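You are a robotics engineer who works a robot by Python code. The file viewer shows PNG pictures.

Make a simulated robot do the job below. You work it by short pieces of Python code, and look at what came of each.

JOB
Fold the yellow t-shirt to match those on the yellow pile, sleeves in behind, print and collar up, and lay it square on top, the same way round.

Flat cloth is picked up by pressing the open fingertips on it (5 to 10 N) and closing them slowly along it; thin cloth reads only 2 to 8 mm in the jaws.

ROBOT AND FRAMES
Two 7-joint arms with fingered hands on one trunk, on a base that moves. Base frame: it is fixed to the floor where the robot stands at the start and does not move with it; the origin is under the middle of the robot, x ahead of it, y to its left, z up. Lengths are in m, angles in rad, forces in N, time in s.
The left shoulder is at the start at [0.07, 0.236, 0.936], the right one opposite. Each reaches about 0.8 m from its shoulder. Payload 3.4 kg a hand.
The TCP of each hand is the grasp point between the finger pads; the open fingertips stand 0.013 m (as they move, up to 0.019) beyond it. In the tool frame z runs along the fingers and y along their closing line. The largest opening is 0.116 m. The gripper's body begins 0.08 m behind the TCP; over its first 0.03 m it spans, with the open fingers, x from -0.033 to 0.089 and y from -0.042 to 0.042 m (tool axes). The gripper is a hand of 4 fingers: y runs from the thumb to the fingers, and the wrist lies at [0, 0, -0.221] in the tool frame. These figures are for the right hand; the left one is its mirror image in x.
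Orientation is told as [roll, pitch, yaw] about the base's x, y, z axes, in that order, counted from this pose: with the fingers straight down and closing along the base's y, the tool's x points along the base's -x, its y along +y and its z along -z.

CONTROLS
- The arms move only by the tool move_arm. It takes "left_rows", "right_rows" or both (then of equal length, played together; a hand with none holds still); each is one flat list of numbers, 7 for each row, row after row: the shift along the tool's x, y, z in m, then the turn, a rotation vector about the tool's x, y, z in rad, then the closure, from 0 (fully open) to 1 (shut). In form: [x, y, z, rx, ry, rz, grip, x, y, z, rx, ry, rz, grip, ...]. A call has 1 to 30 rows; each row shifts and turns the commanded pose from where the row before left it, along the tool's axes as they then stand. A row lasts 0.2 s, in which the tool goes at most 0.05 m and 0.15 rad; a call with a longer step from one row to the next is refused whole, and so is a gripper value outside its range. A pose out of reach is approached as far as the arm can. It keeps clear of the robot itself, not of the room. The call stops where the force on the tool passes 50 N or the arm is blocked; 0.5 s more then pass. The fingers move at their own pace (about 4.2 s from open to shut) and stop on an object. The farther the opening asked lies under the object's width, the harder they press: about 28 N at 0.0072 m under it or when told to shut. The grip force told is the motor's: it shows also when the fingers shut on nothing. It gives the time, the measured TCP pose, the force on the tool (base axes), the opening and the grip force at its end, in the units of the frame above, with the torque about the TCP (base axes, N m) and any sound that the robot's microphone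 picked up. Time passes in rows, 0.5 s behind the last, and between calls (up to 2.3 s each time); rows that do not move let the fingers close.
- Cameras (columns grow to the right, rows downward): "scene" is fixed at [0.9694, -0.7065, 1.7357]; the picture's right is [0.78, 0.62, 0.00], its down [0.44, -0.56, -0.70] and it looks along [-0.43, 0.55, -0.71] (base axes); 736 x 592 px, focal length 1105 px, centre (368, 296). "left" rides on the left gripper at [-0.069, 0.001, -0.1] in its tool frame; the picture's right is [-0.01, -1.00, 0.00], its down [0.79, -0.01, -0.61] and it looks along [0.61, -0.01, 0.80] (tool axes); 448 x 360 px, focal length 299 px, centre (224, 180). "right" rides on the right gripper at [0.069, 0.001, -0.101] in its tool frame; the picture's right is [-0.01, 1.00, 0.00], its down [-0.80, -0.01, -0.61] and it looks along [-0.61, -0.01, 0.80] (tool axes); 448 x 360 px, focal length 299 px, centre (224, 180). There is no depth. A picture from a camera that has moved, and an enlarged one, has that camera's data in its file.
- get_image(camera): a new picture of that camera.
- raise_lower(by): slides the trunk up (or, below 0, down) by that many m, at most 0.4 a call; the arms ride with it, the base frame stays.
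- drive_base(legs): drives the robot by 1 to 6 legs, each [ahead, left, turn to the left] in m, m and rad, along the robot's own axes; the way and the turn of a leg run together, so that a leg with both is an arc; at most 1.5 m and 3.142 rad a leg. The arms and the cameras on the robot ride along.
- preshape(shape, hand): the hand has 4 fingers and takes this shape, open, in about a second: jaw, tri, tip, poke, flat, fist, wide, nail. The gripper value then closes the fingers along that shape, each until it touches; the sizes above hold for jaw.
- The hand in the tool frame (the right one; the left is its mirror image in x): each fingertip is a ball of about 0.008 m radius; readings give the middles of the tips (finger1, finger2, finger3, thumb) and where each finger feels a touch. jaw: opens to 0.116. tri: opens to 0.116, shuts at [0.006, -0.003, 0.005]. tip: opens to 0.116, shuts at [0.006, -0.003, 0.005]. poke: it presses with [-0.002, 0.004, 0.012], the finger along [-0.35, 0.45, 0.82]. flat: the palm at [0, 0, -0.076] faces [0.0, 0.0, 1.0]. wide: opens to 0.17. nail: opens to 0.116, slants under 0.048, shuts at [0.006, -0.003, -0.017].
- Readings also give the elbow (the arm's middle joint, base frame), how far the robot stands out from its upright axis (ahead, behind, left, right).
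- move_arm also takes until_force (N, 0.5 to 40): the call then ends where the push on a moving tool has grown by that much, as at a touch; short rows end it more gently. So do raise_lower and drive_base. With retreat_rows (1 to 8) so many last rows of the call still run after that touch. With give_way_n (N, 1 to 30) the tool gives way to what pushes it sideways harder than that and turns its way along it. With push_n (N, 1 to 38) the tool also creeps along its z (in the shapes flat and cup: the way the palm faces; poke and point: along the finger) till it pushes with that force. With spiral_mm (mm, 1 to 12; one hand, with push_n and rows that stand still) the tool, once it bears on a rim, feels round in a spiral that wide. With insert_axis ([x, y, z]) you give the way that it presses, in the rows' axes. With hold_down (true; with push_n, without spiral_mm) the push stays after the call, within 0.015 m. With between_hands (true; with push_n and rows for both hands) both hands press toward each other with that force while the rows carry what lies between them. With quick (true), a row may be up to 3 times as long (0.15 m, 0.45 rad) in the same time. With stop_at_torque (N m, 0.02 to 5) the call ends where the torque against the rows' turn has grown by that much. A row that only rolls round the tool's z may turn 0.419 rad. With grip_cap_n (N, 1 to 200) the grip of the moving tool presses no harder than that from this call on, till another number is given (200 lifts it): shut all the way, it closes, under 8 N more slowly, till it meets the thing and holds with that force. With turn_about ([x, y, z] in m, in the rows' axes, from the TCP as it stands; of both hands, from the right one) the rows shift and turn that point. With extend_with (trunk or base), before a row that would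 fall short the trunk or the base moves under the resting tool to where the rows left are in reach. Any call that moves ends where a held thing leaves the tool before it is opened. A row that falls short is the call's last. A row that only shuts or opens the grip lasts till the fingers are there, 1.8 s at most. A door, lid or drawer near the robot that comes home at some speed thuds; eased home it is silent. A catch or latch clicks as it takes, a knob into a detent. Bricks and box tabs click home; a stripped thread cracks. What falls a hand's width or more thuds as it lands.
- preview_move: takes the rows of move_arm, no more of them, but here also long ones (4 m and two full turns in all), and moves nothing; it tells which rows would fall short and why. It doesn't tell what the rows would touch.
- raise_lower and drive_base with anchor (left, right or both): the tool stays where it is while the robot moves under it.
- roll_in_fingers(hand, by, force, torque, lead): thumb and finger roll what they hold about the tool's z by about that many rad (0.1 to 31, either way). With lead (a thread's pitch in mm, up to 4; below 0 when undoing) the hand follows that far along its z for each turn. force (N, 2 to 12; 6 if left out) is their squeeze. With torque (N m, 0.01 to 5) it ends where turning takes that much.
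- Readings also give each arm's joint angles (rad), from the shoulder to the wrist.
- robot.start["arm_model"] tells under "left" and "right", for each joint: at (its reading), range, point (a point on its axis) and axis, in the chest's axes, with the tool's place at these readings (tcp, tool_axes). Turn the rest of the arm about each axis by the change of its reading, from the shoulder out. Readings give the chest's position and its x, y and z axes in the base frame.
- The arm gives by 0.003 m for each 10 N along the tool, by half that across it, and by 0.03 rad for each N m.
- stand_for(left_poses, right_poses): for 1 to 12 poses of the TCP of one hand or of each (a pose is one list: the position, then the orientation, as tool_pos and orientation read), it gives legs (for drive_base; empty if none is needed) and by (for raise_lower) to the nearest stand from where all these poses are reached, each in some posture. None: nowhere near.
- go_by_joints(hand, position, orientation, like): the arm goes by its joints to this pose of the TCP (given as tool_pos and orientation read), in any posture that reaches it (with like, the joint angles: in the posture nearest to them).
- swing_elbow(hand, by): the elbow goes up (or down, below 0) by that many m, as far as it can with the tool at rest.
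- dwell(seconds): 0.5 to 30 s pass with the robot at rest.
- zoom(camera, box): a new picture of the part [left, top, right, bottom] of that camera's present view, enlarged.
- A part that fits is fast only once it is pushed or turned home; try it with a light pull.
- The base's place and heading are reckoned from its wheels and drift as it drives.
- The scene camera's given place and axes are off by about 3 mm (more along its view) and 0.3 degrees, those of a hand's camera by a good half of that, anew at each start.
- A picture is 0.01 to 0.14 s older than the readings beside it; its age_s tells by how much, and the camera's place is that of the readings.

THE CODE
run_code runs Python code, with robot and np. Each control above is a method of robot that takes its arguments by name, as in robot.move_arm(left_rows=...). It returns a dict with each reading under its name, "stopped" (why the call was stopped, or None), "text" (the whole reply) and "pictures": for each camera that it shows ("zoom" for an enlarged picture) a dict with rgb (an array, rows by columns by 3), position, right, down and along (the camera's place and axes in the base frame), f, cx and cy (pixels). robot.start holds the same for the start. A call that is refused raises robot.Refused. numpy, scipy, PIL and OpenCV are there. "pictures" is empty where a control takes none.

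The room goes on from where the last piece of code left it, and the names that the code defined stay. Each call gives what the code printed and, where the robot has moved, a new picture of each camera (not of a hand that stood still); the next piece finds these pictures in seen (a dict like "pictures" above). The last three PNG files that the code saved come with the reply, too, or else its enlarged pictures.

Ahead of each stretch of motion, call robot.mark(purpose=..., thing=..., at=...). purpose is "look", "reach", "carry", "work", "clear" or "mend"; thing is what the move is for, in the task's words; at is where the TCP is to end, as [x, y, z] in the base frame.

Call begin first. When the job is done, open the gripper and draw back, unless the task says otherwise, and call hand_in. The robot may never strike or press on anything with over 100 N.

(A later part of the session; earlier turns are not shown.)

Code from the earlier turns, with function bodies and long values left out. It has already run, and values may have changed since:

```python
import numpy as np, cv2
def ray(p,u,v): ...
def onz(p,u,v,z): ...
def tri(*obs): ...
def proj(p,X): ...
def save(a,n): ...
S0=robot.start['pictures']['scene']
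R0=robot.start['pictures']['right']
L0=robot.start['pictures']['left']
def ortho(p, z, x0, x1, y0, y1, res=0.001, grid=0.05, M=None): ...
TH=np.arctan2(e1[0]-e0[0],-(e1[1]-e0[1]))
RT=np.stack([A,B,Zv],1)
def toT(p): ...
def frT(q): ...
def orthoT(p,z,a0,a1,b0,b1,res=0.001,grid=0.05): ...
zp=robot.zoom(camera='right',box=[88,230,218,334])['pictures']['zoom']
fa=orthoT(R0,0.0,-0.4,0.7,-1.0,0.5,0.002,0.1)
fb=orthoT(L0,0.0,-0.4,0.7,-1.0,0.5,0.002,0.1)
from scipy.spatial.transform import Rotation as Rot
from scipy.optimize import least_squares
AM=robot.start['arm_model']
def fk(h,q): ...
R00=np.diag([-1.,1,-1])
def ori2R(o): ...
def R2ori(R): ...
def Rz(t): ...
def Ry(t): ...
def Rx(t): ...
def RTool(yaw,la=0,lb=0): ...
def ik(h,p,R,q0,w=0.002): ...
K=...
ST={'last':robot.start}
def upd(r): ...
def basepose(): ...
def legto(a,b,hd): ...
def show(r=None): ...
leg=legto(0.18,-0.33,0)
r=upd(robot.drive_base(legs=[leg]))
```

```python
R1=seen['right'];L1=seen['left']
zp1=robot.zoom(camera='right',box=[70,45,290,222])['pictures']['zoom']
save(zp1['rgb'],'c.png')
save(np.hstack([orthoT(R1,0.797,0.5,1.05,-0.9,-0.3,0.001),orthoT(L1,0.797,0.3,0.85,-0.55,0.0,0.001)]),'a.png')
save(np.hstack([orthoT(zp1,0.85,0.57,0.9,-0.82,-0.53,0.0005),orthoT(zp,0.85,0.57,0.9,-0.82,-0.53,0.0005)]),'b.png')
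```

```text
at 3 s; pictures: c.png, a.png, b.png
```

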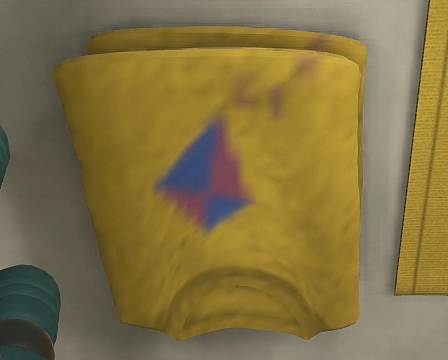

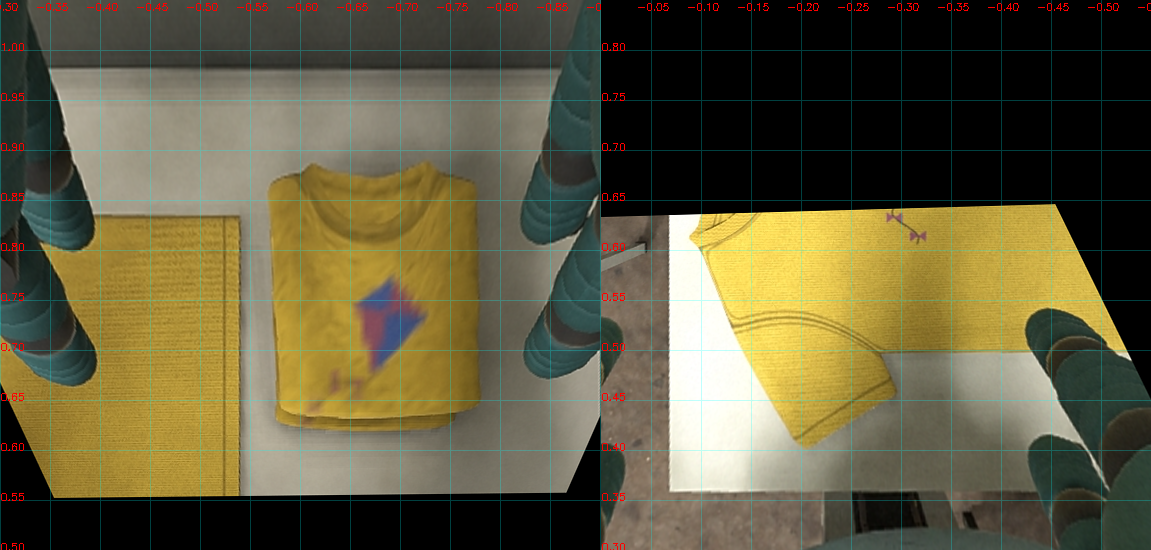

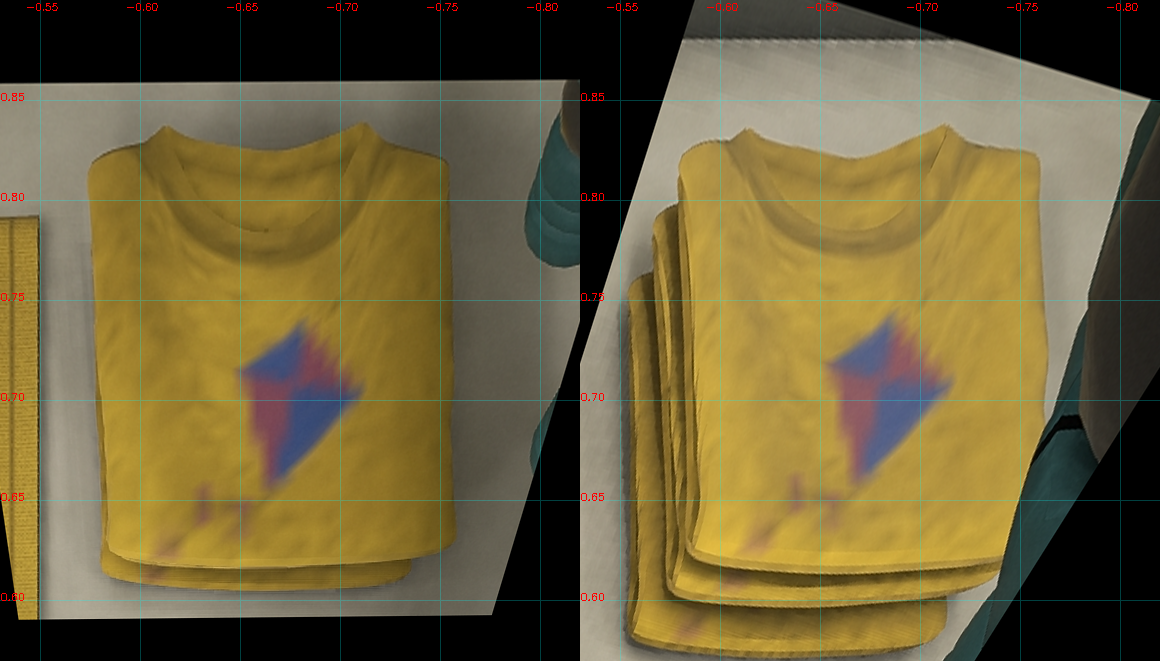

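```python
from scipy.spatial.transform import Slerp
from scipy.interpolate import PchipInterpolator
def cur(h):
    r=ST['last'];return toT(r[h+'_tool_pos']),RT.T@ori2R(r[h+'_orientation'])
def mkrows(h,poses,start=None):
    p,R=start or cur(h);out=[]
    for pp,RR,g in poses:
        out+=list(R.T@(np.array(pp)-p))+list(Rot.from_matrix(R.T@RR).as_rotvec())+[g]
        p,R=np.array(pp,float),RR
    return [float(x) for x in out]
def path(keys,n,ease=True):
    # keys: list of (t,p,R,g); smooth curve through them, n rows
    t=np.array([k[0] for k in keys],float);P=PchipInterpolator(t,np.array([k[1] for k in keys],float))
    S=Slerp(t,Rot.from_matrix(np.array([k[2] for k in keys])));G=np.array([k[3] for k in keys],float)
    u=np.arange(1,n+1)/n
    if ease: u=0.5*u+0.5*(0.5-0.5*np.cos(np.pi*u))
    tt=np.clip(t[0]+(t[-1]-t[0])*u,t[0],t[-1])
    return [(P(x),S(x).as_matrix(),float(np.interp(x,t,G))) for x in tt]
def stepmax(rows):
    a=np.array(rows).reshape(-1,7);return round(np.linalg.norm(a[:,:3],axis=1).max(),4),round(np.linalg.norm(a[:,3:6],axis=1).max(),3)
def kw(L,R):
    d={}
    if L: d['left_rows']=mkrows('left',L)
    if R: d['right_rows']=mkrows('right',R)
    return d
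def prev(L=None,R=None):
    d=kw(L,R);print({k:stepmax(v) for k,v in d.items()});r=robot.preview_move(**d);print(r['text']);return r
def go(L=None,R=None,**o):
    r=upd(robot.move_arm(**kw(L,R),**o));show(r);return r
def mark(p,thing,at): robot.mark(purpose=p,thing=thing,at=frT(at).tolist())
r=upd(robot.raise_lower(by=0.22,anchor='both'));show();print(r['text'][-600:])
```

```text
t 6.6 stopped None base [ 0.185 -0.33   0.801] chest z 1.1559
left T [ 0.6115 -0.2197  1.0595] zdir [-0.  0. -1.] xdir [-1.   -0.02  0.  ] F [ 0.5 -0.2 -0.2] w 0.1159 gf 0.1 q [2.618, 0.321, -2.41, 1.81, -0.62, 1.183, -0.73]
right T [ 0.5799 -0.6114  1.0937] zdir [-0.  0. -1.] xdir [-1.   -0.02 -0.  ] F [0.3 0.  0. ] w 0.1159 gf 0.1 q [-0.162, 2.224, 0.433, 2.005, -0.897, 1.48, 2.175]
, 0.0]
right_ft_torque: [-0.02, 0.07, -0.01]
right_width: 0.1159
right_gripper_force: 0.1
right_shape: jaw
right_fingertips: [[0.0194, 0.0661, 0.0044], [-0.0195, 0.0658, 0.0049], [-0.0195, -0.066, 0.0055], [0.0194, -0.0663, 0.0046]]
right_joint angles: [-0.162, 2.224, 0.433, 2.005, -0.897, 1.48, 2.175]
right_elbow: [0.521, -0.65, 1.325]
trunk travel left (down, up): [-0.663, 0.277]
robot x, y, heading: [0.2702, -0.2648, 0.299]
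stands out: [0.52, 0.26, 0.37, 0.52]
chest position: [0.2719, -0.2618, 1.1559]
chest axes: [[0.9541, 0.2996, -0.0022], [-0.2996, 0.9541, 0.0008], [0.0023, -0.0002, 1.0]]
at 7 s; pictures: scene
```

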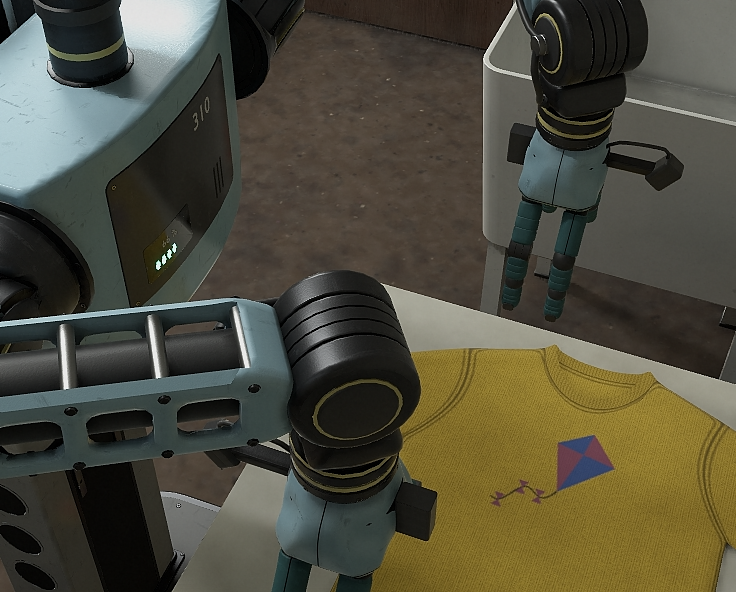

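```python
pL,RL=cur('left');pR,RR=cur('right')
tL=np.array([0.753,-0.145,0.87]);tR=np.array([0.753,-0.509,0.87])
PL=path([(0,pL,RL,0),(1,tL,RTool(90),0.5)],15);PR=path([(0,pR,RR,0),(1,tR,RTool(90),0.5)],15)
prev(PL+[(tL-[0,0,0.06],RTool(90),0.5)],PR+[(tR-[0,0,0.06],RTool(90),0.5)]);
def chest():
    r=ST['last'];C=np.array(r['chest axes']);
    if C[0,1]*np.sin(r['robot x, y, heading'][2])>0: C=C.T
    return np.array(r['chest position']),C
def ikT(h,p,R,q0):
    c,C=chest();return ik(h,C.T@(frT(p)-c),C.T@RT@R,np.array(q0,float))
def fkT(h,q):
    c,C=chest();p,R,pts=fk(h,q);return toT(c+C@p),RT.T@C@R,toT(c+pts@C.T)
print(fkT('right',ST['last']['right_joint angles'])[0],cur('right')[0])
q0=np.array(ST['last']['right_joint angles'])
for g in ([1.3,0.52,-1.62,1.2,-1.72,1.32,0.69],[0.8,0.4,-0.8,1.2,-2.2,1.6,0.69],[2,0.5,-2.3,1.2,-1,1.1,0.5]):
    q1,e=ikT('right',tR,RTool(90),g);print(q1,e)
    for s in np.linspace(0,1,6): 
        p,R,pts=fkT('right',q0+(q1-q0)*s);print('  ',np.round(p,2),np.round(R[:,2],2),np.round(pts[3],2))
```

```text
{'left_rows': (np.float64(0.06), np.float64(0.133)), 'right_rows': (np.float64(0.06), np.float64(0.133))}
right hand would fall short: row 12, 13, 14, 15, 16 (row 12: joint 1, 2 at its end (1 is at the shoulder); short by 0.004 m and 0.017 rad; another posture of the arm reaches the last pose; with extend_with the robot looks for a place from which the rows are in reach)
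left fingertips at the last pose, as now bent (base frame): [[0.694, 0.073, 0.806], [0.704, 0.036, 0.806], [0.831, 0.073, 0.806], [0.82, 0.11, 0.806]]
right fingertips at the last pose, as now bent (base frame): [[0.806, -0.313, 0.807], [0.796, -0.276, 0.807], [0.922, -0.239, 0.807], [0.933, -0.276, 0.807]]
[ 0.5785 -0.6109  1.0953] [ 0.5799 -0.6114  1.0937]
[ 1.4364  0.5786 -1.5636  1.2602 -1.658   1.4734  0.7047] 3.7144581735937332e-06
   [ 0.58 -0.61  1.1 ] [ 0.  0. -1.] [ 0.32 -0.77  1.33]
   [ 0.6  -0.71  1.07] [ 0.13  0.2  -0.97] [ 0.28 -0.82  1.25]
   [ 0.63 -0.73  0.99] [ 0.14  0.38 -0.92] [ 0.29 -0.83  1.16]
   [ 0.67 -0.67  0.91] [ 0.04  0.45 -0.89] [ 0.36 -0.81  1.09]
   [ 0.71 -0.57  0.87] [-0.07  0.34 -0.94] [ 0.44 -0.76  1.08]
   [ 0.75 -0.51  0.87] [ 0.  0. -1.] [ 0.5  -0.68  1.12]
[ 1.0104  0.4303 -0.832   1.2604 -2.2165  1.8125  0.5751] 5.799215504625038e-06
   [ 0.58 -0.61  1.1 ] [ 0.  0. -1.] [ 0.32 -0.77  1.33]
   [ 0.61 -0.72  1.08] [ 0.15  0.11 -0.98] [ 0.29 -0.82  1.24]
   [ 0.63 -0.77  1.  ] [ 0.16  0.2  -0.97] [ 0.3  -0.83  1.15]
   [ 0.67 -0.73  0.91] [ 0.08  0.27 -0.96] [ 0.35 -0.81  1.07]
   [ 0.71 -0.63  0.86] [-0.02  0.21 -0.98] [ 0.42 -0.74  1.03]
   [ 0.75 -0.51  0.87] [ 0.  0. -1.] [ 0.49 -0.65  1.04]
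[ 1.8977  0.4073 -2.3628  1.2602 -1.0246  1.0854  0.6107] 5.323401966015466e-06
   [ 0.58 -0.61  1.1 ] [ 0.  0. -1.] [ 0.32 -0.77  1.33]
   [ 0.6  -0.69  1.05] [ 0.12  0.37 -0.92] [ 0.27 -0.82  1.24]
   [ 0.63 -0.66  0.97] [ 0.11  0.65 -0.76] [ 0.31 -0.83  1.14]
   [ 0.66 -0.54  0.9 ] [-0.07  0.72 -0.7 ] [ 0.39 -0.8   1.1 ]
   [ 0.68 -0.46  0.85] [-0.19  0.49 -0.85] [ 0.48 -0.73  1.13]
   [ 0.75 -0.51  0.87] [ 0.  0. -1.] [ 0.51 -0.65  1.22]
at 7 s; pictures: scene
```

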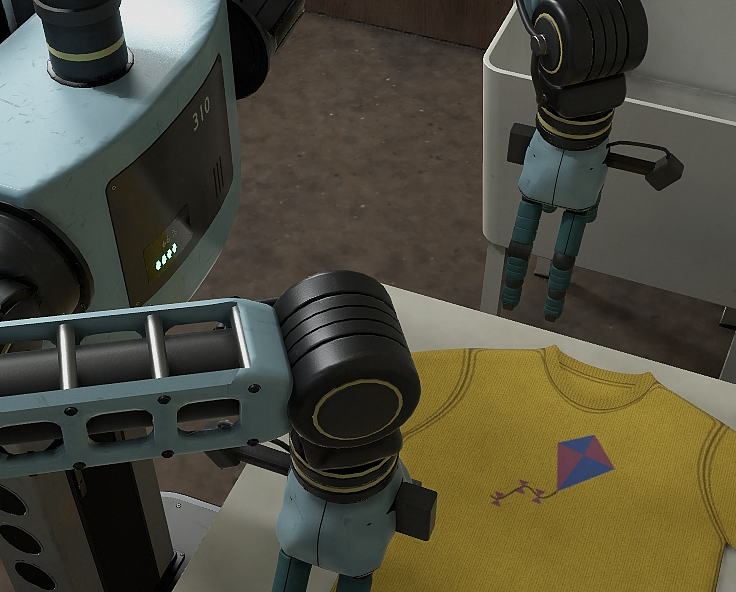

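```python
def gbj(h,p,R,like):
    r=upd(robot.go_by_joints(hand=h,position=frT(p).tolist(),orientation=R2ori(RT@R).tolist(),like=[float(x) for x in like]));show(r);return r
wp=np.array([0.745,-0.511,0.94])
q1,e=ikT('right',wp,RTool(90),[1.44,0.58,-1.56,1.26,-1.66,1.47,0.7]);print(q1,e)
mark('reach','yellow t-shirt: far fold line at the hem',[0.753,-0.509,0.81])
gbj('right',wp,RTool(90),q1)
```

```text
[ 1.5457  0.623  -1.5153  1.3416 -1.6     1.606   0.7368] 3.8769255701043006e-06
t 10.1 stopped None base [ 0.185 -0.33   0.801] chest z 1.1558
left T [ 0.6113 -0.2192  1.0597] zdir [-0.  0. -1.] xdir [-1.   -0.02  0.  ] F [-0.2 -0.3  0.1] w 0.1159 gf 0.1 q [2.623, 0.323, -2.412, 1.815, -0.618, 1.182, -0.728]
right T [ 0.7452 -0.511   0.9395] zdir [-0.  0. -1.] xdir [-0. -1. -0.] F [ 0.3 -0.1  0.4] w 0.1159 gf 0.0 q [1.536, 0.628, -1.496, 1.351, -1.607, 1.62, 0.744]
at 10 s; pictures: scene, right
```

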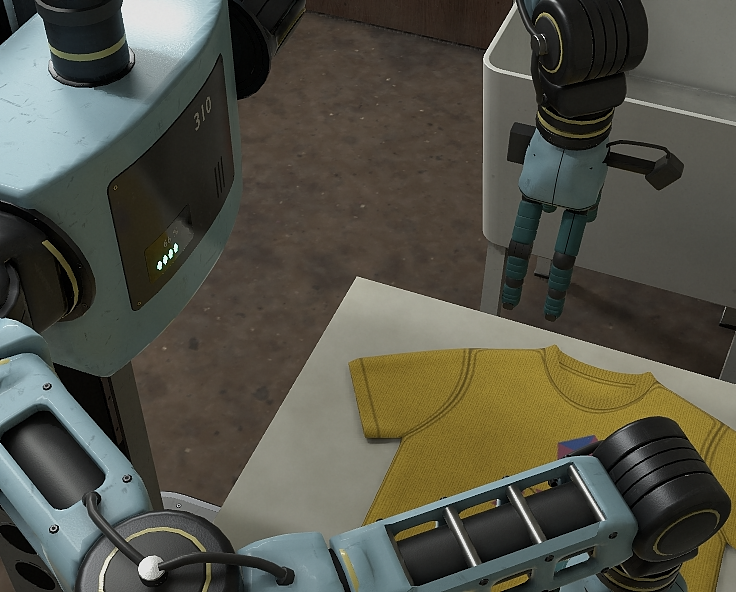

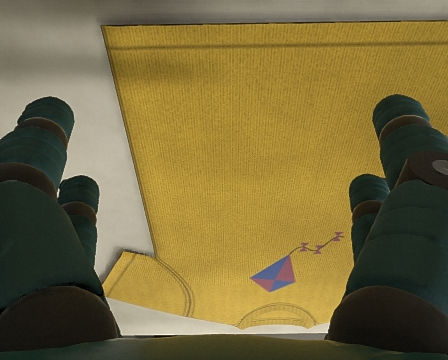

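```python
R2=seen['right']
pL,RL=cur('left');pR,RR=cur('right')
tL=np.array([0.753,-0.143,0.845]);tR=np.array([0.753,-0.510,0.845])
PL=path([(0,pL,RL,0),(0.85,tL+[0,0,0.02],RTool(90),0.58),(1,tL,RTool(90),0.58)],18);PR=path([(0,pR,RR,0),(0.85,tR+[0,0,0.01],RTool(90),0.58),(1,tR,RTool(90),0.58)],18)
print({k:stepmax(v) for k,v in kw(PL,PR).items()})
mark('reach','yellow t-shirt: far fold line at shoulder and hem',[0.753,-0.143,0.81])
r=go(PL,PR);print(r['left_fingertips'],r['right_fingertips'])
```

```text
{'left_rows': (np.float64(0.0233), np.float64(0.13)), 'right_rows': (np.float64(0.0071), np.float64(0.0))}
t 15.0 stopped None base [ 0.185 -0.33   0.801] chest z 1.1564
left T [ 0.752  -0.1427  0.8452] zdir [-0. -0. -1.] xdir [-0. -1.  0.] F [-0.1 -0.2  0.1] w 0.0487 gf 0.1 q [1.77, 0.396, -2.229, 1.203, -1.154, 1.115, 0.628]
right T [ 0.7534 -0.5094  0.8459] zdir [ 0. -0. -1.] xdir [-0. -1.  0.] F [-0.5 -0.5  0. ] w 0.0482 gf 0.1 q [1.389, 0.579, -1.56, 1.264, -1.695, 1.436, 0.712]
[[-0.019, 0.032, 0.0047], [0.0195, 0.0323, 0.0042], [0.0191, -0.0319, 0.0053], [-0.0191, -0.0317, 0.004]] [[0.0191, 0.0319, 0.005], [-0.0186, 0.0317, 0.0062], [-0.0184, -0.0322, 0.004], [0.0188, -0.033, 0.0048]]
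at 15 s; pictures: scene, right, left
```

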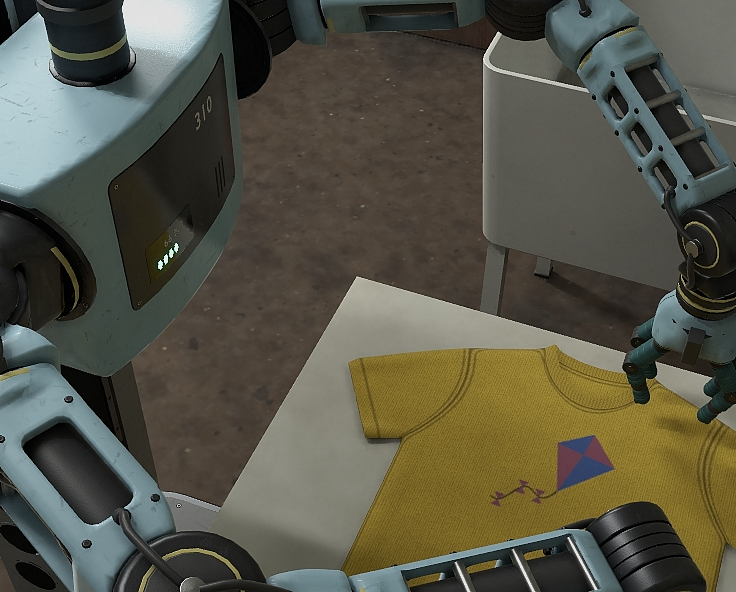

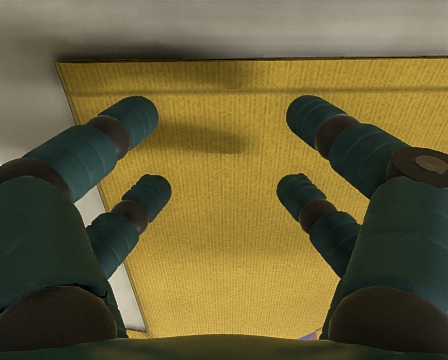

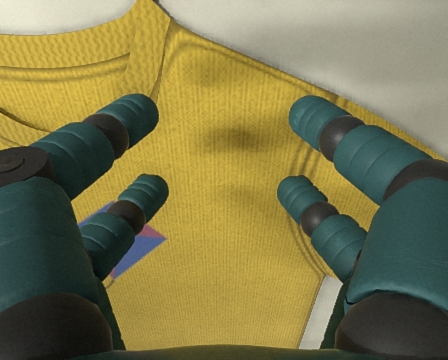

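```python
def tipsT(h):
    p,R=cur(h);return np.array(ST['last'][h+'_fingertips'])@R.T+p
def ovw(pic,z,a0,a1,b0,b1,res,pts=(),grid=0.02):
    im=orthoT(pic,z,a0,a1,b0,b1,res,grid)
    for q in pts: cv2.circle(im,(int((b1-q[1])/res),int((a1-q[0])/res)),int(0.008/res),(255,0,0),1)
    return im
save(np.hstack([ovw(seen['left'],0.798,0.64,0.88,-0.32,-0.06,0.0005,tipsT('left')),ovw(seen['right'],0.798,0.64,0.88,-0.6,-0.36,0.0005,tipsT('right'))]),'a.png')
Ra=seen['right'];La=seen['left']
print(tri((R2,102,25),(Ra,55,61)),toT(tri((R2,102,25),(Ra,55,61))[0]))
```

```text
(array([ 0.948 , -0.2839,  0.8048]), [np.float64(8.62085496120862e-05), np.float64(8.620854961222997e-05)]) [ 0.8299 -0.539   0.8048]
at 15 s; pictures: a.png
```

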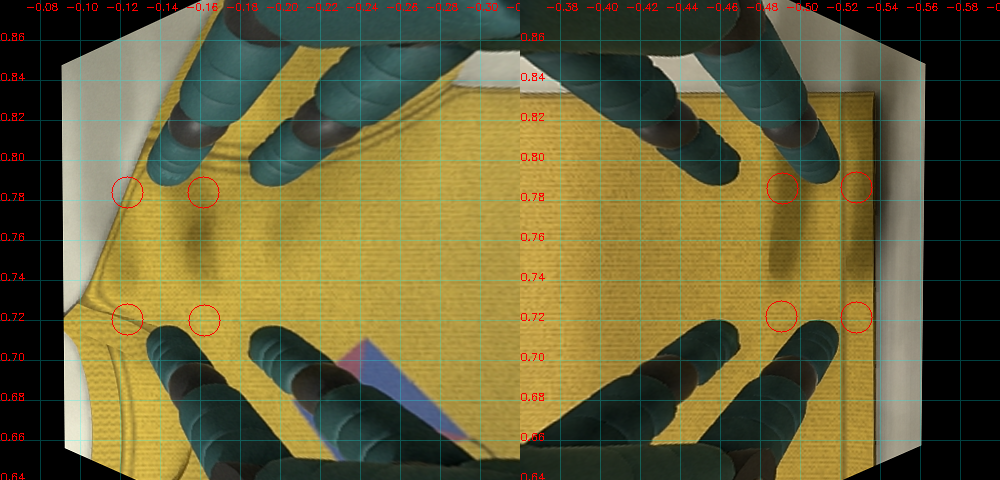

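```python
pL,RL=cur('left');pR,RR=cur('right')
tL=np.array([0.754,-0.151,0.805]);tR=np.array([0.754,-0.506,0.805])
PL=path([(0,pL,RL,0.58),(0.5,tL+[0,0,0.02],RTool(90),0.58),(1,tL,RTool(90),0.58)],8,False);PR=path([(0,pR,RR,0.58),(0.5,tR+[0,0,0.02],RTool(90),0.58),(1,tR,RTool(90),0.58)],8,False)
r=go(PL,PR,until_force=3.5);print(r['text'])
```

```text
t 17.3 stopped stopped in row 8 (right hand): the force on the tool changed by as much as was asked; the commanded pose now lies on the row's line, as far along as the tool got base [ 0.185 -0.33   0.801] chest z 1.1562
left T [ 0.7536 -0.1506  0.8154] zdir [-0. -0. -1.] xdir [-0. -1.  0.] F [-0.2 -0.7  1.5] w 0.0487 gf 0.0 q [1.695, 0.351, -2.227, 1.134, -1.166, 1.08, 0.621]
right T [ 0.754  -0.5061  0.8154] zdir [ 0. -0. -1.] xdir [ 0.01 -1.    0.  ] F [0.2 0.4 0.9] w 0.0484 gf 0.0 q [1.339, 0.546, -1.576, 1.206, -1.717, 1.381, 0.688]
clock: 17.3
left_tool_pos: [0.7655, 0.0674, 0.8154]
left_orientation: [0.002, 0.002, 1.855]
left_contact_force: [0.0, -0.7, 1.5]
left_ft_torque: [0.05, -0.03, 0.01]
left_width: 0.0487
left_gripper_force: 0.0
left_shape: jaw
left_fingertips: [[-0.019, 0.032, 0.0047], [0.0195, 0.0323, 0.0042], [0.0191, -0.0319, 0.0053], [-0.0191, -0.0317, 0.004]]
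left_joint angles: [1.695, 0.351, -2.227, 1.134, -1.166, 1.08, 0.621]
left_elbow: [0.496, 0.133, 1.171]
right_tool_pos: [0.8659, -0.2737, 0.8154]
right_orientation: [-0.002, 0.002, 1.862]
right_contact_force: [0.1, 0.4, 0.9]
right_ft_torque: [0.0, 0.03, 0.01]
right_width: 0.0484
right_gripper_force: 0.0
right_shape: jaw
right_fingertips: [[0.0191, 0.0319, 0.005], [-0.0186, 0.0317, 0.0062], [-0.0184, -0.0322, 0.004], [0.0192, -0.032, 0.0039]]
right_joint angles: [1.339, 0.546, -1.576, 1.206, -1.717, 1.381, 0.688]
right_elbow: [0.673, -0.505, 1.099]
left joints allow a turn about the tool's z of: [3.665, -2.443]
right joints allow a turn about the tool's z of: [2.269, -3.665]
trunk travel left (down, up): [-0.663, 0.277]
robot x, y, heading: [0.2702, -0.2648, 0.299]
stands out: [0.64, 0.26, 0.39, 0.42]
chest position: [0.2728, -0.2608, 1.1562]
chest axes: [[0.9541, 0.2995, -0.0032], [-0.2995, 0.9541, 0.0002], [0.0031, 0.0008, 1.0]]
stopped in row 8 (right hand): the force on the tool changed by as much as was asked; the commanded pose now lies on the row's line, as far along as the tool got
at 17 s; pictures: scene, right, left
```

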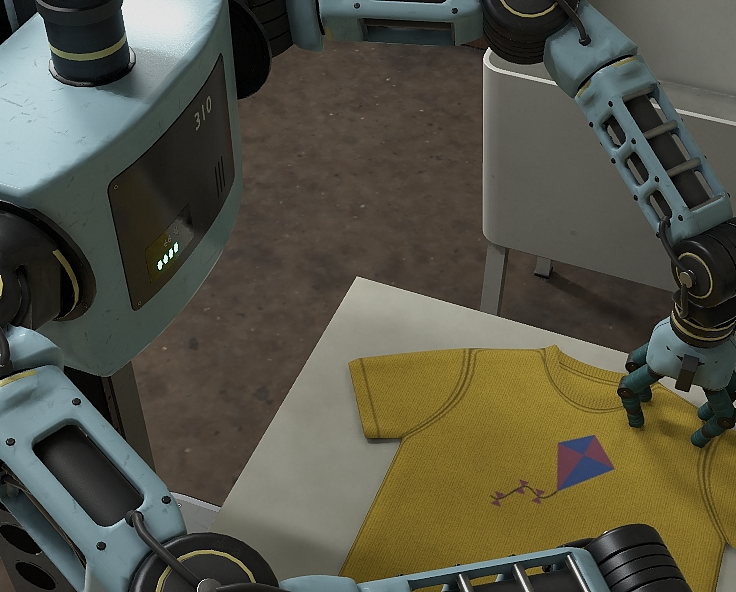

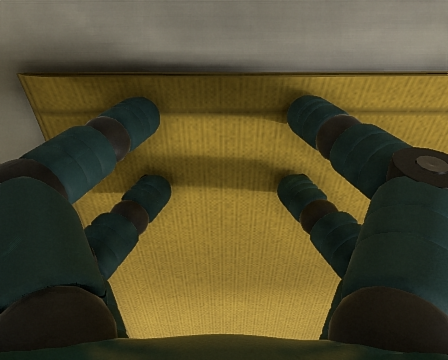

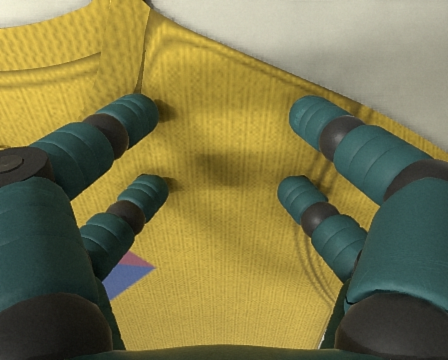

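```python
def pinchrows(g0,n=10,pre=4,post=2):
    gs=[g0]*pre+list(np.linspace(g0,1,n+1)[1:])+[1.0]*post
    return [float(x) for g in gs for x in (0,0,0,0,0,0,g)]
mark('work','yellow t-shirt: pinch the far fold line',[0.754,-0.151,0.813])
rows=pinchrows(0.58)
r=upd(robot.move_arm(left_rows=rows,right_rows=rows,push_n=7));show();print(r['text'])
```

```text
t 23.9 stopped None base [ 0.185 -0.33   0.801] chest z 1.1564
left T [ 0.7536 -0.1509  0.8123] zdir [ 0. -0. -1.] xdir [-0. -1.  0.] F [0.1 0.5 7.9] w 0.0143 gf 27.7 q [1.682, 0.347, -2.225, 1.124, -1.169, 1.072, 0.62]
right T [ 0.7537 -0.5061  0.8123] zdir [ 0.01 -0.   -1.  ] xdir [ 0.01 -1.    0.  ] F [ 1.8 -0.2  6.1] w 0.0143 gf 27.6 q [1.332, 0.541, -1.578, 1.199, -1.723, 1.372, 0.686]
clock: 23.9
left_tool_pos: [0.7656, 0.0671, 0.8123]
left_orientation: [-0.002, 0.003, 1.855]
left_contact_force: [0.0, 0.5, 7.9]
left_mean force: [0.1, -0.32, 6.03]
left_ft_torque: [0.03, -0.02, 0.01]
left_width: 0.0143
left_gripper_force: 27.7
left_shape: jaw
left_fingertips: [[-0.019, 0.0077, 0.0011], [0.0193, 0.0077, 0.002], [0.0194, -0.0081, 0.0012], [-0.0175, -0.0094, 0.0017]]
left_joint angles: [1.682, 0.347, -2.225, 1.124, -1.169, 1.072, 0.62]
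left_elbow: [0.497, 0.132, 1.169]
right_tool_pos: [0.8656, -0.2738, 0.8123]
right_orientation: [-0.005, 0.002, 1.862]
right_contact_force: [1.8, 0.3, 6.1]
right_mean force: [0.53, 0.3, 6.12]
right_ft_torque: [0.0, 0.1, 0.02]
right_width: 0.0143
right_gripper_force: 27.6
right_shape: jaw
right_fingertips: [[0.0184, 0.0066, 0.0015], [-0.0198, 0.0079, 0.0025], [-0.0182, -0.0086, 0.002], [0.0182, -0.0097, 0.0022]]
right_joint angles: [1.332, 0.541, -1.578, 1.199, -1.723, 1.372, 0.686]
right_elbow: [0.673, -0.504, 1.097]
left joints allow a turn about the tool's z of: [3.665, -2.443]
right joints allow a turn about the tool's z of: [2.269, -3.665]
trunk travel left (down, up): [-0.663, 0.277]
robot x, y, heading: [0.2702, -0.2648, 0.299]
stands out: [0.63, 0.26, 0.38, 0.42]
chest position: [0.2714, -0.2611, 1.1564]
chest axes: [[0.9541, 0.2995, -0.0018], [-0.2995, 0.9541, 0.0001], [0.0018, 0.0004, 1.0]]
at 24 s; pictures: scene, right, left
```

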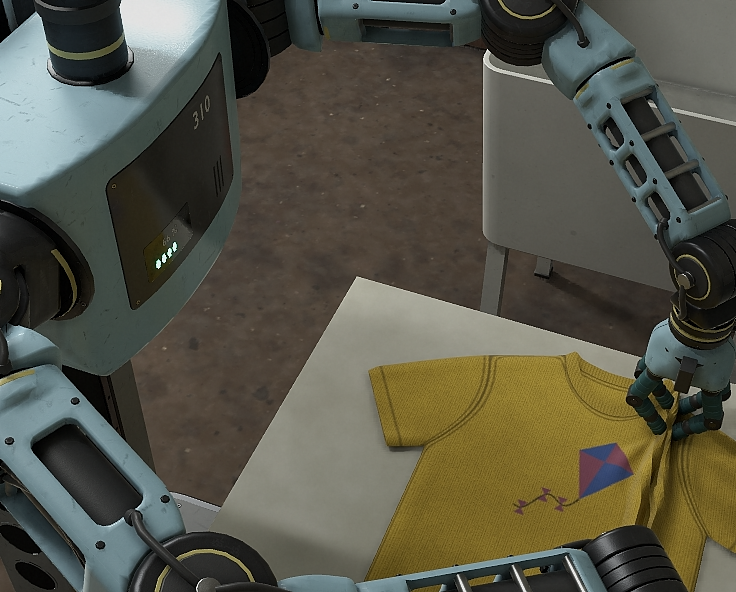

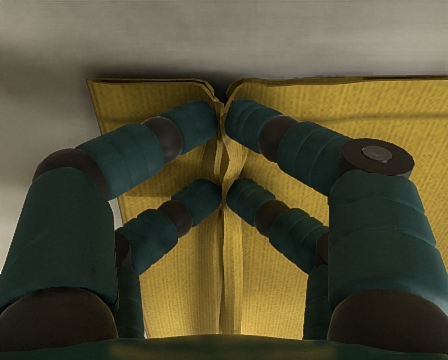

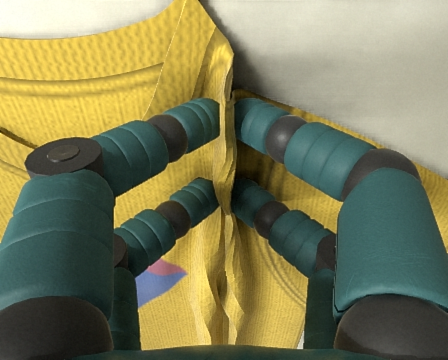

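```python
robot.zoom(camera='right',box=[160,55,290,160]);robot.zoom(camera='left',box=[150,20,300,140])
pL,RL=cur('left');pR,RR=cur('right')
def both(keys,n,bL,bR,g=1.0,ease=True,yaw=90):
    # keys: (t,a,z,lean)
    out=[]
    for h,b in (('left',bL),('right',bR)):
        p,R=cur(h)
        out.append(path([(0,p,R,g)]+[(t,[a,b,z],RTool(yaw,la),g) for t,a,z,la in keys],n,ease))
    return out
PL,PR=both([(0.3,0.775,0.91,0),(0.7,0.835,1.06,15),(1,0.87,1.155,25)],18,-0.150,-0.507)
prev(PL,PR)
```

```text
{'left_rows': (np.float64(0.0301), np.float64(0.047)), 'right_rows': (np.float64(0.0301), np.float64(0.047))}
every row is in reach
left fingertips at the last pose, as now bent (base frame): [[0.867, 0.116, 1.148], [0.877, 0.08, 1.147], [0.891, 0.084, 1.153], [0.881, 0.119, 1.154]]
right fingertips at the last pose, as now bent (base frame): [[0.979, -0.263, 1.148], [0.968, -0.226, 1.146], [0.983, -0.222, 1.154], [0.994, -0.257, 1.154]]
at 24 s; pictures: scene, 023_zoom.png, 024_zoom.png
```

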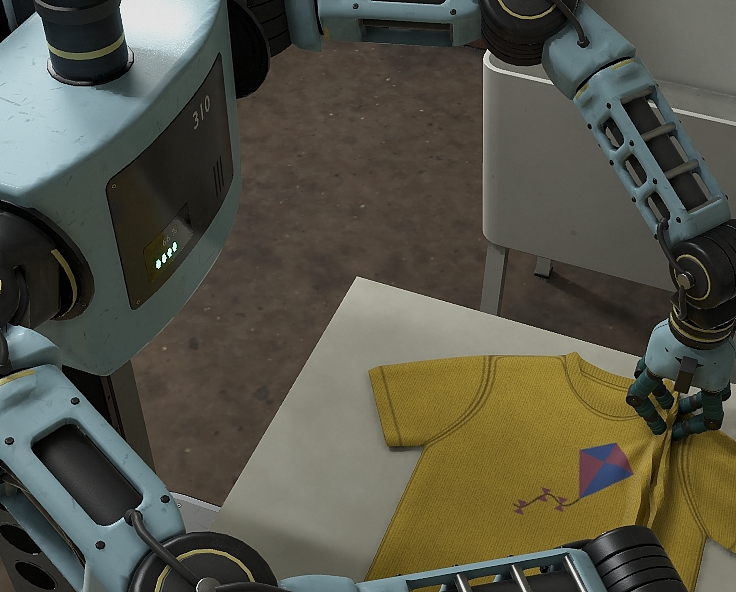

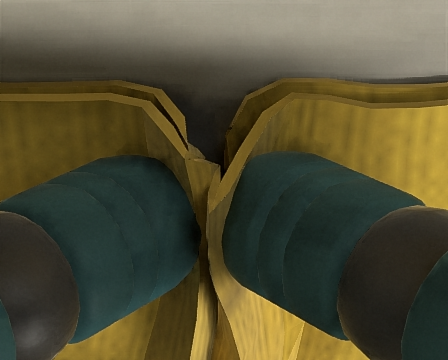

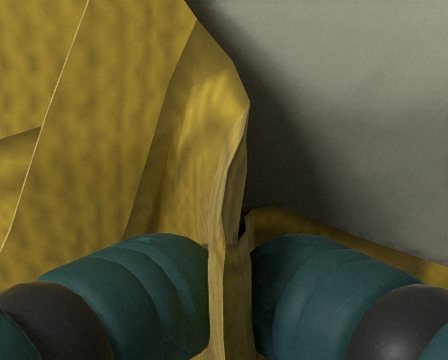

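```python
mark('work','yellow t-shirt: lift by the fold line to turn it over',[0.87,-0.150,1.155])
PL,PR=both([(0.3,0.775,0.91,0),(0.7,0.835,1.06,15),(1,0.87,1.155,25)],22,-0.150,-0.507)
r=go(PL,PR)
```

```text
t 29.4 stopped None base [ 0.185 -0.33   0.801] chest z 1.1566
left T [ 0.871  -0.1512  1.1521] zdir [ 0.42  0.01 -0.91] xdir [-0.   -1.   -0.01] F [-0.5 -1.5 -0.8] w 0.0143 gf 28.3 q [2.068, 0.209, -1.95, 0.695, -1.248, 1.384, 0.422]
right T [ 0.872  -0.5078  1.1513] zdir [ 0.42  0.   -0.91] xdir [-0. -1. -0.] F [-0.8 -0.3 -1.2] w 0.0137 gf 28.2 q [1.871, 0.337, -1.407, 0.798, -1.749, 1.567, 0.469]
at 29 s; pictures: scene, right, left
```

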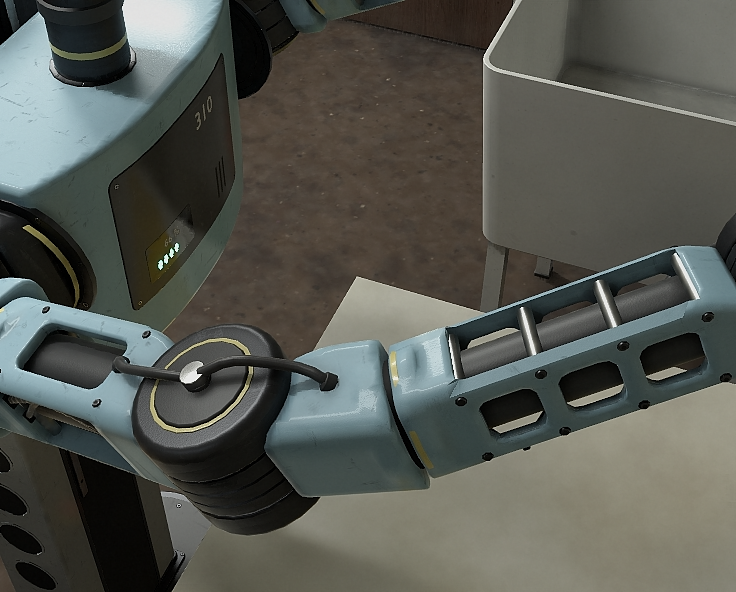

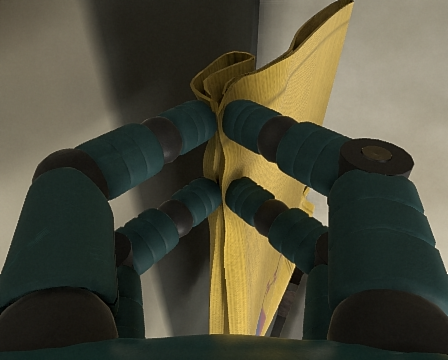

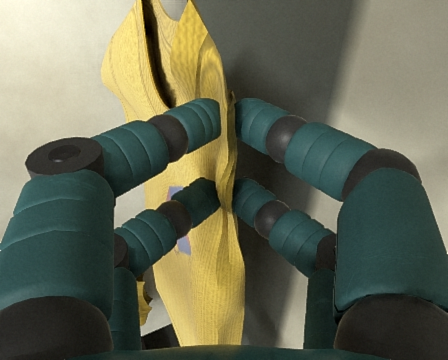

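```python
a=robot.zoom(camera='right',box=[170,0,370,160])['pictures']['zoom'];b=robot.zoom(camera='left',box=[80,0,280,160])['pictures']['zoom'];c=robot.zoom(camera='left',box=[90,200,290,360])['pictures']['zoom'];d=robot.zoom(camera='right',box=[180,170,400,346])['pictures']['zoom']
save(np.vstack([np.hstack([a['rgb'],b['rgb']]),np.hstack([d['rgb'],c['rgb']])]),'a.png')
for h in ('left','right'):
    p=seen[h];print(h,toT(p['position']),[np.round(proj(p,frT([0.87,bb,z])),0).tolist() for bb,z in ((-0.54,0.915),(-0.54,1.08),(-0.2,0.82),(-0.29,0.88),(-0.2,0.99))])
```

```text
left [ 0.8284 -0.084   1.2444] [[165.0, 279.0], [199.0, 374.0], [115.0, 65.0], [137.0, 146.0], [145.0, 116.0]]
right [ 0.8292 -0.5764  1.2414] [[335.0, -1.0], [285.0, 40.0], [303.0, 209.0], [302.0, 190.0], [275.0, 285.0]]
at 29 s; pictures: a.png
```

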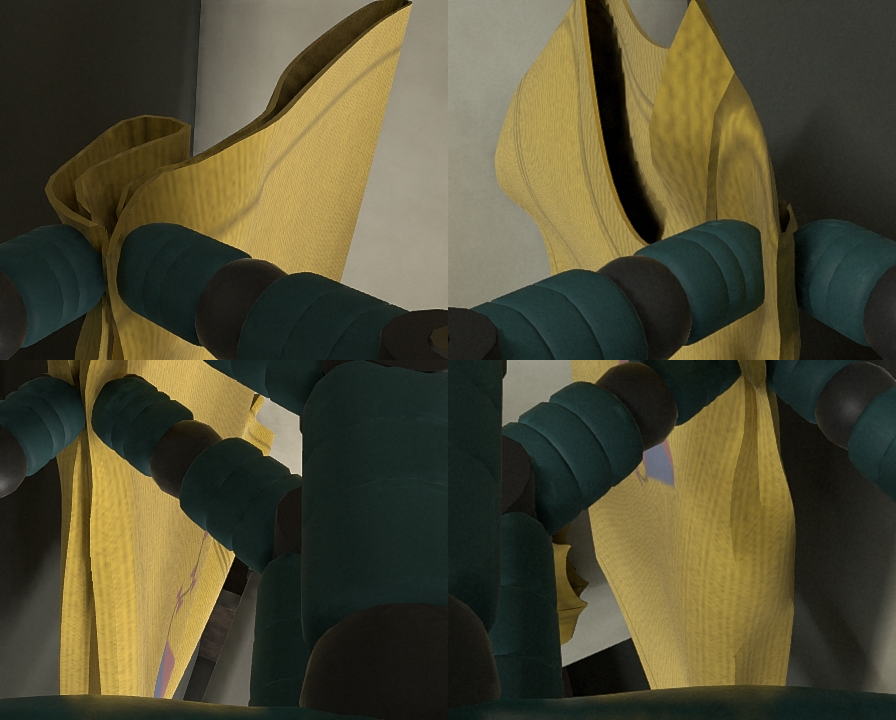

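```python
PL,PR=both([(0.18,0.795,1.115,28),(0.55,0.675,0.985,30),(0.85,0.565,0.87,30),(1,0.52,0.826,30)],26,-0.150,-0.507)
prev(PL,PR);
```

```text
{'left_rows': (np.float64(0.0262), np.float64(0.011)), 'right_rows': (np.float64(0.0262), np.float64(0.012))}
left hand would fall short: row 21, 22, 23, 24, 26 (row 21: joint 4 at its end (1 is at the shoulder); short by 0.014 m and 0.0 rad; the last pose is in reach with the trunk moved by 0.05 m; with extend_with the robot looks for a place from which the rows are in reach)
right hand would fall short: row 20, 21, 22, 23, 24, 25, 26 (row 20: joint 4 at its end (1 is at the shoulder); short by 0.021 m and 0.0 rad; the last pose is in reach with the trunk moved by 0.05 m; with extend_with the robot looks for a place from which the rows are in reach)
left fingertips at the last pose, as now bent (base frame): [[0.53, 0.016, 0.821], [0.54, -0.02, 0.821], [0.555, -0.016, 0.829], [0.545, 0.02, 0.828]]
right fingertips at the last pose, as now bent (base frame): [[0.642, -0.361, 0.822], [0.631, -0.325, 0.82], [0.645, -0.321, 0.829], [0.656, -0.356, 0.829]]
at 29 s; pictures: scene
```

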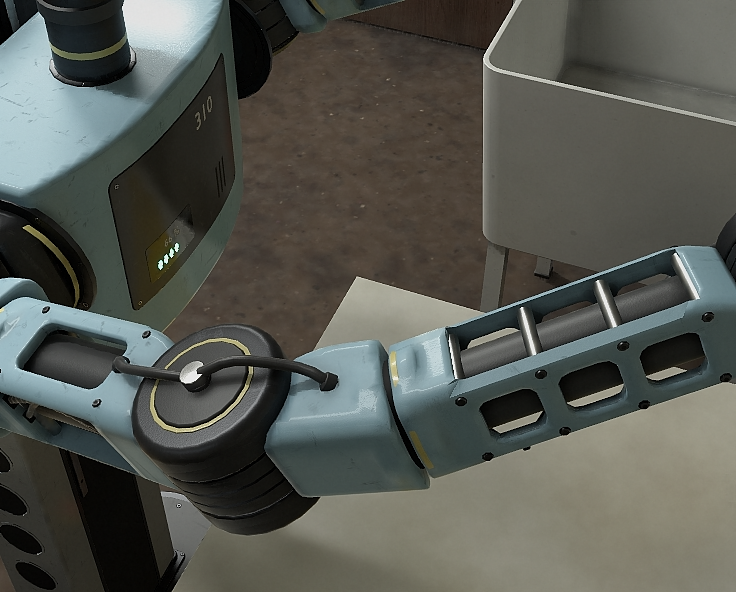

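```python
mark('work','yellow t-shirt: lay it print down with the first side folded in',[0.51,-0.150,0.826])
r=upd(robot.raise_lower(by=0.09,anchor='both'));show()
PL,PR=both([(0.18,0.795,1.115,28),(0.55,0.67,0.985,30),(0.85,0.555,0.87,32),(1,0.51,0.826,33)],26,-0.150,-0.507)
prev(PL,PR);
```

```text
t 31.4 stopped None base [ 0.185 -0.33   0.801] chest z 1.2448
left T [ 0.8698 -0.1513  1.1512] zdir [ 0.42  0.01 -0.91] xdir [-0.   -1.   -0.01] F [-0.5 -1.4 -0.4] w 0.0143 gf 28.7 q [2.018, 0.323, -2.065, 0.983, -1.274, 1.169, 0.576]
right T [ 0.8711 -0.5088  1.1507] zdir [ 0.42  0.   -0.91] xdir [-0. -1. -0.] F [-0.5  0.  -0.7] w 0.0137 gf 28.1 q [1.724, 0.471, -1.466, 1.051, -1.78, 1.428, 0.602]
{'left_rows': (np.float64(0.0269), np.float64(0.011)), 'right_rows': (np.float64(0.0269), np.float64(0.012))}
left hand would fall short: row 23, 24, 26 (row 23: joint 3, 5 at its end (1 is at the shoulder); short by 0.008 m and 0.017 rad; another posture of the arm reaches the last pose; with extend_with the robot looks for a place from which the rows are in reach)
right hand would fall short: row 22, 23, 24, 26 (row 22: joint 3, 5 at its end (1 is at the shoulder); short by 0.008 m and 0.0 rad; another posture of the arm reaches the last pose; with extend_with the robot looks for a place from which the rows are in reach)
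left fingertips at the last pose, as now bent (base frame): [[0.522, 0.015, 0.822], [0.532, -0.022, 0.821], [0.546, -0.018, 0.83], [0.536, 0.018, 0.83]]
right fingertips at the last pose, as now bent (base frame): [[0.633, -0.363, 0.822], [0.622, -0.326, 0.82], [0.636, -0.322, 0.83], [0.647, -0.358, 0.83]]
at 31 s; pictures: scene
```

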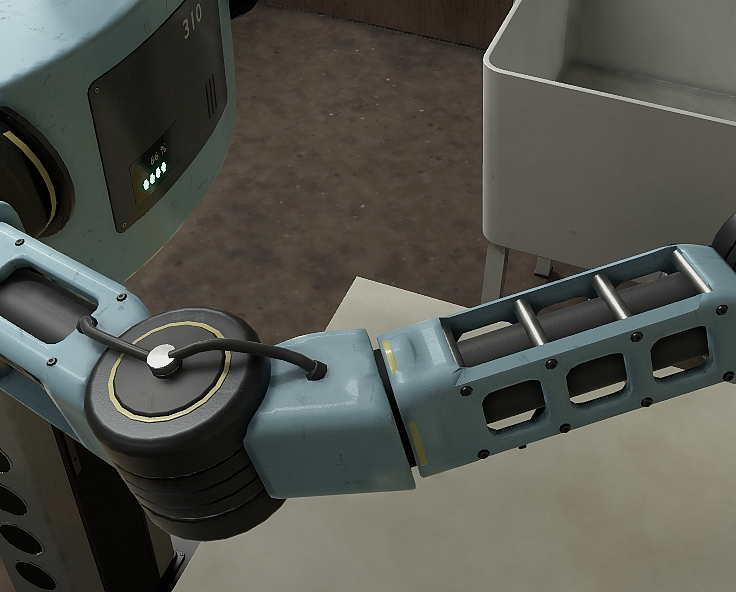

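```python
for ae,la in ((0.51,20),(0.52,24),(0.53,27),(0.50,15)):
    PL,PR=both([(0.18,0.795,1.115,25),(0.55,0.675,0.985,la),(0.85,ae+0.045,0.87,la),(1,ae,0.824,la)],26,-0.151,-0.508)
    d=kw(PL,PR);t=robot.preview_move(**d)['text'];print(ae,la,[l[:160] for l in t.split('\n') if 'fingertips' not in l])
```

```text
0.51 20 ['every row is in reach']
0.52 24 ['every row is in reach']
0.53 27 ['every row is in reach']
0.5 15 ['every row is in reach']
at 32 s; pictures: scene
```

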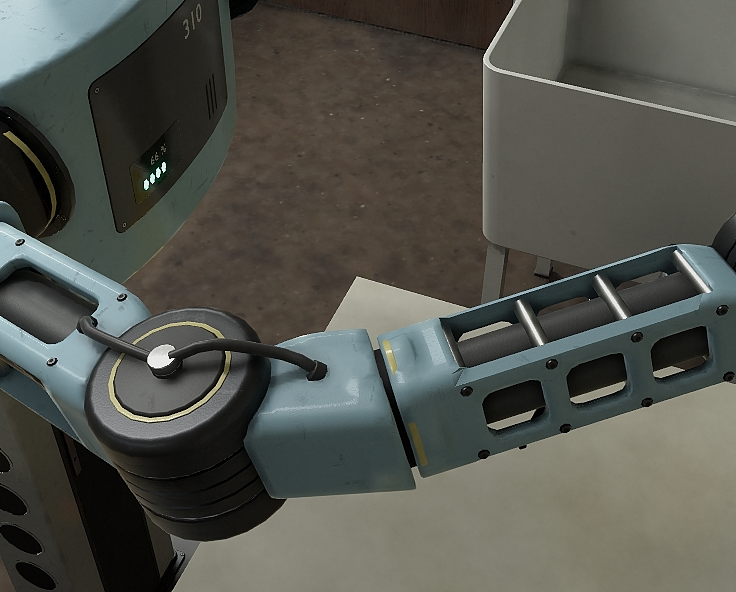

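```python
PL,PR=both([(0.18,0.795,1.115,25),(0.55,0.675,0.985,24),(0.85,0.565,0.875,24),(1,0.525,0.835,24)],28,-0.151,-0.508)
r=go(PL,PR)
```

```text
t 38.6 stopped None base [ 0.185 -0.33   0.801] chest z 1.2465
left T [ 0.526  -0.1527  0.8353] zdir [ 0.41  0.   -0.91] xdir [ 0. -1.  0.] F [-0.1 -1.2  0.2] w 0.0143 gf 27.3 q [1.372, 0.881, -2.241, 2.316, -2.742, 1.175, 1.834]
right T [ 0.5257 -0.5079  0.8355] zdir [ 0.41 -0.   -0.91] xdir [-0. -1.  0.] F [ 0.  -0.6 -0.1] w 0.0137 gf 28.1 q [1.047, 1.058, -1.927, 2.349, -2.813, 1.237, 1.653]
at 39 s; pictures: scene, right, left
```

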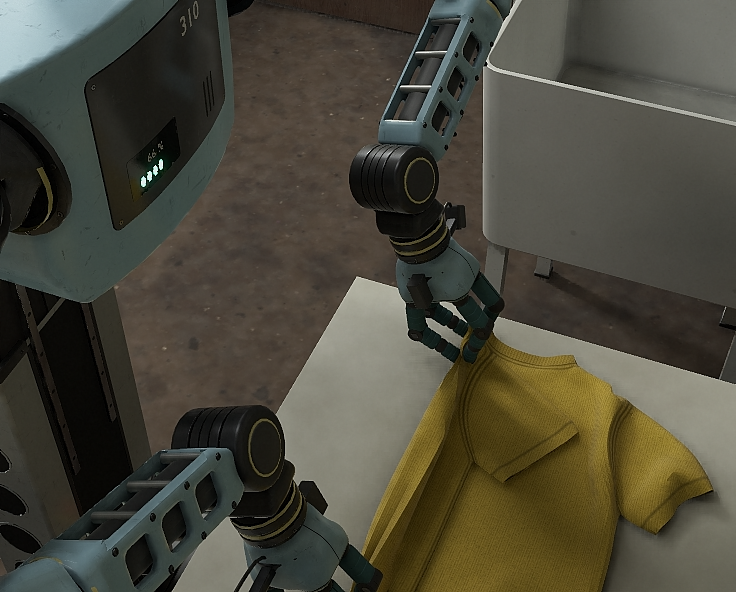

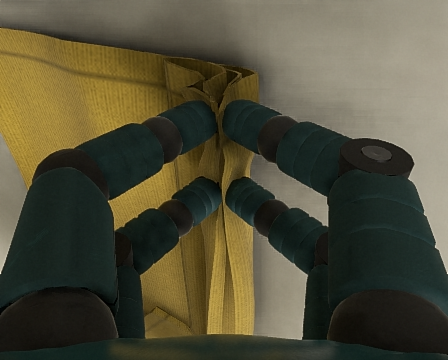

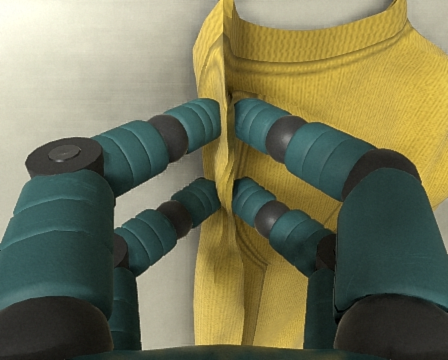

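```python
a=robot.zoom(camera='right',box=[130,30,310,175])['pictures']['zoom'];b=robot.zoom(camera='left',box=[150,0,330,145])['pictures']['zoom']
save(np.hstack([a['rgb'],b['rgb']]),'a.png')
zs=robot.zoom(camera='scene',box=[340,290,716,592])['pictures']['zoom']
save(zs['rgb'],'b.png')
save(orthoT(seen['scene'],0.803,0.42,0.92,-0.58,-0.05,0.0006,0.05),'c.png')
```

```text
at 39 s; pictures: a.png, b.png, c.png
```

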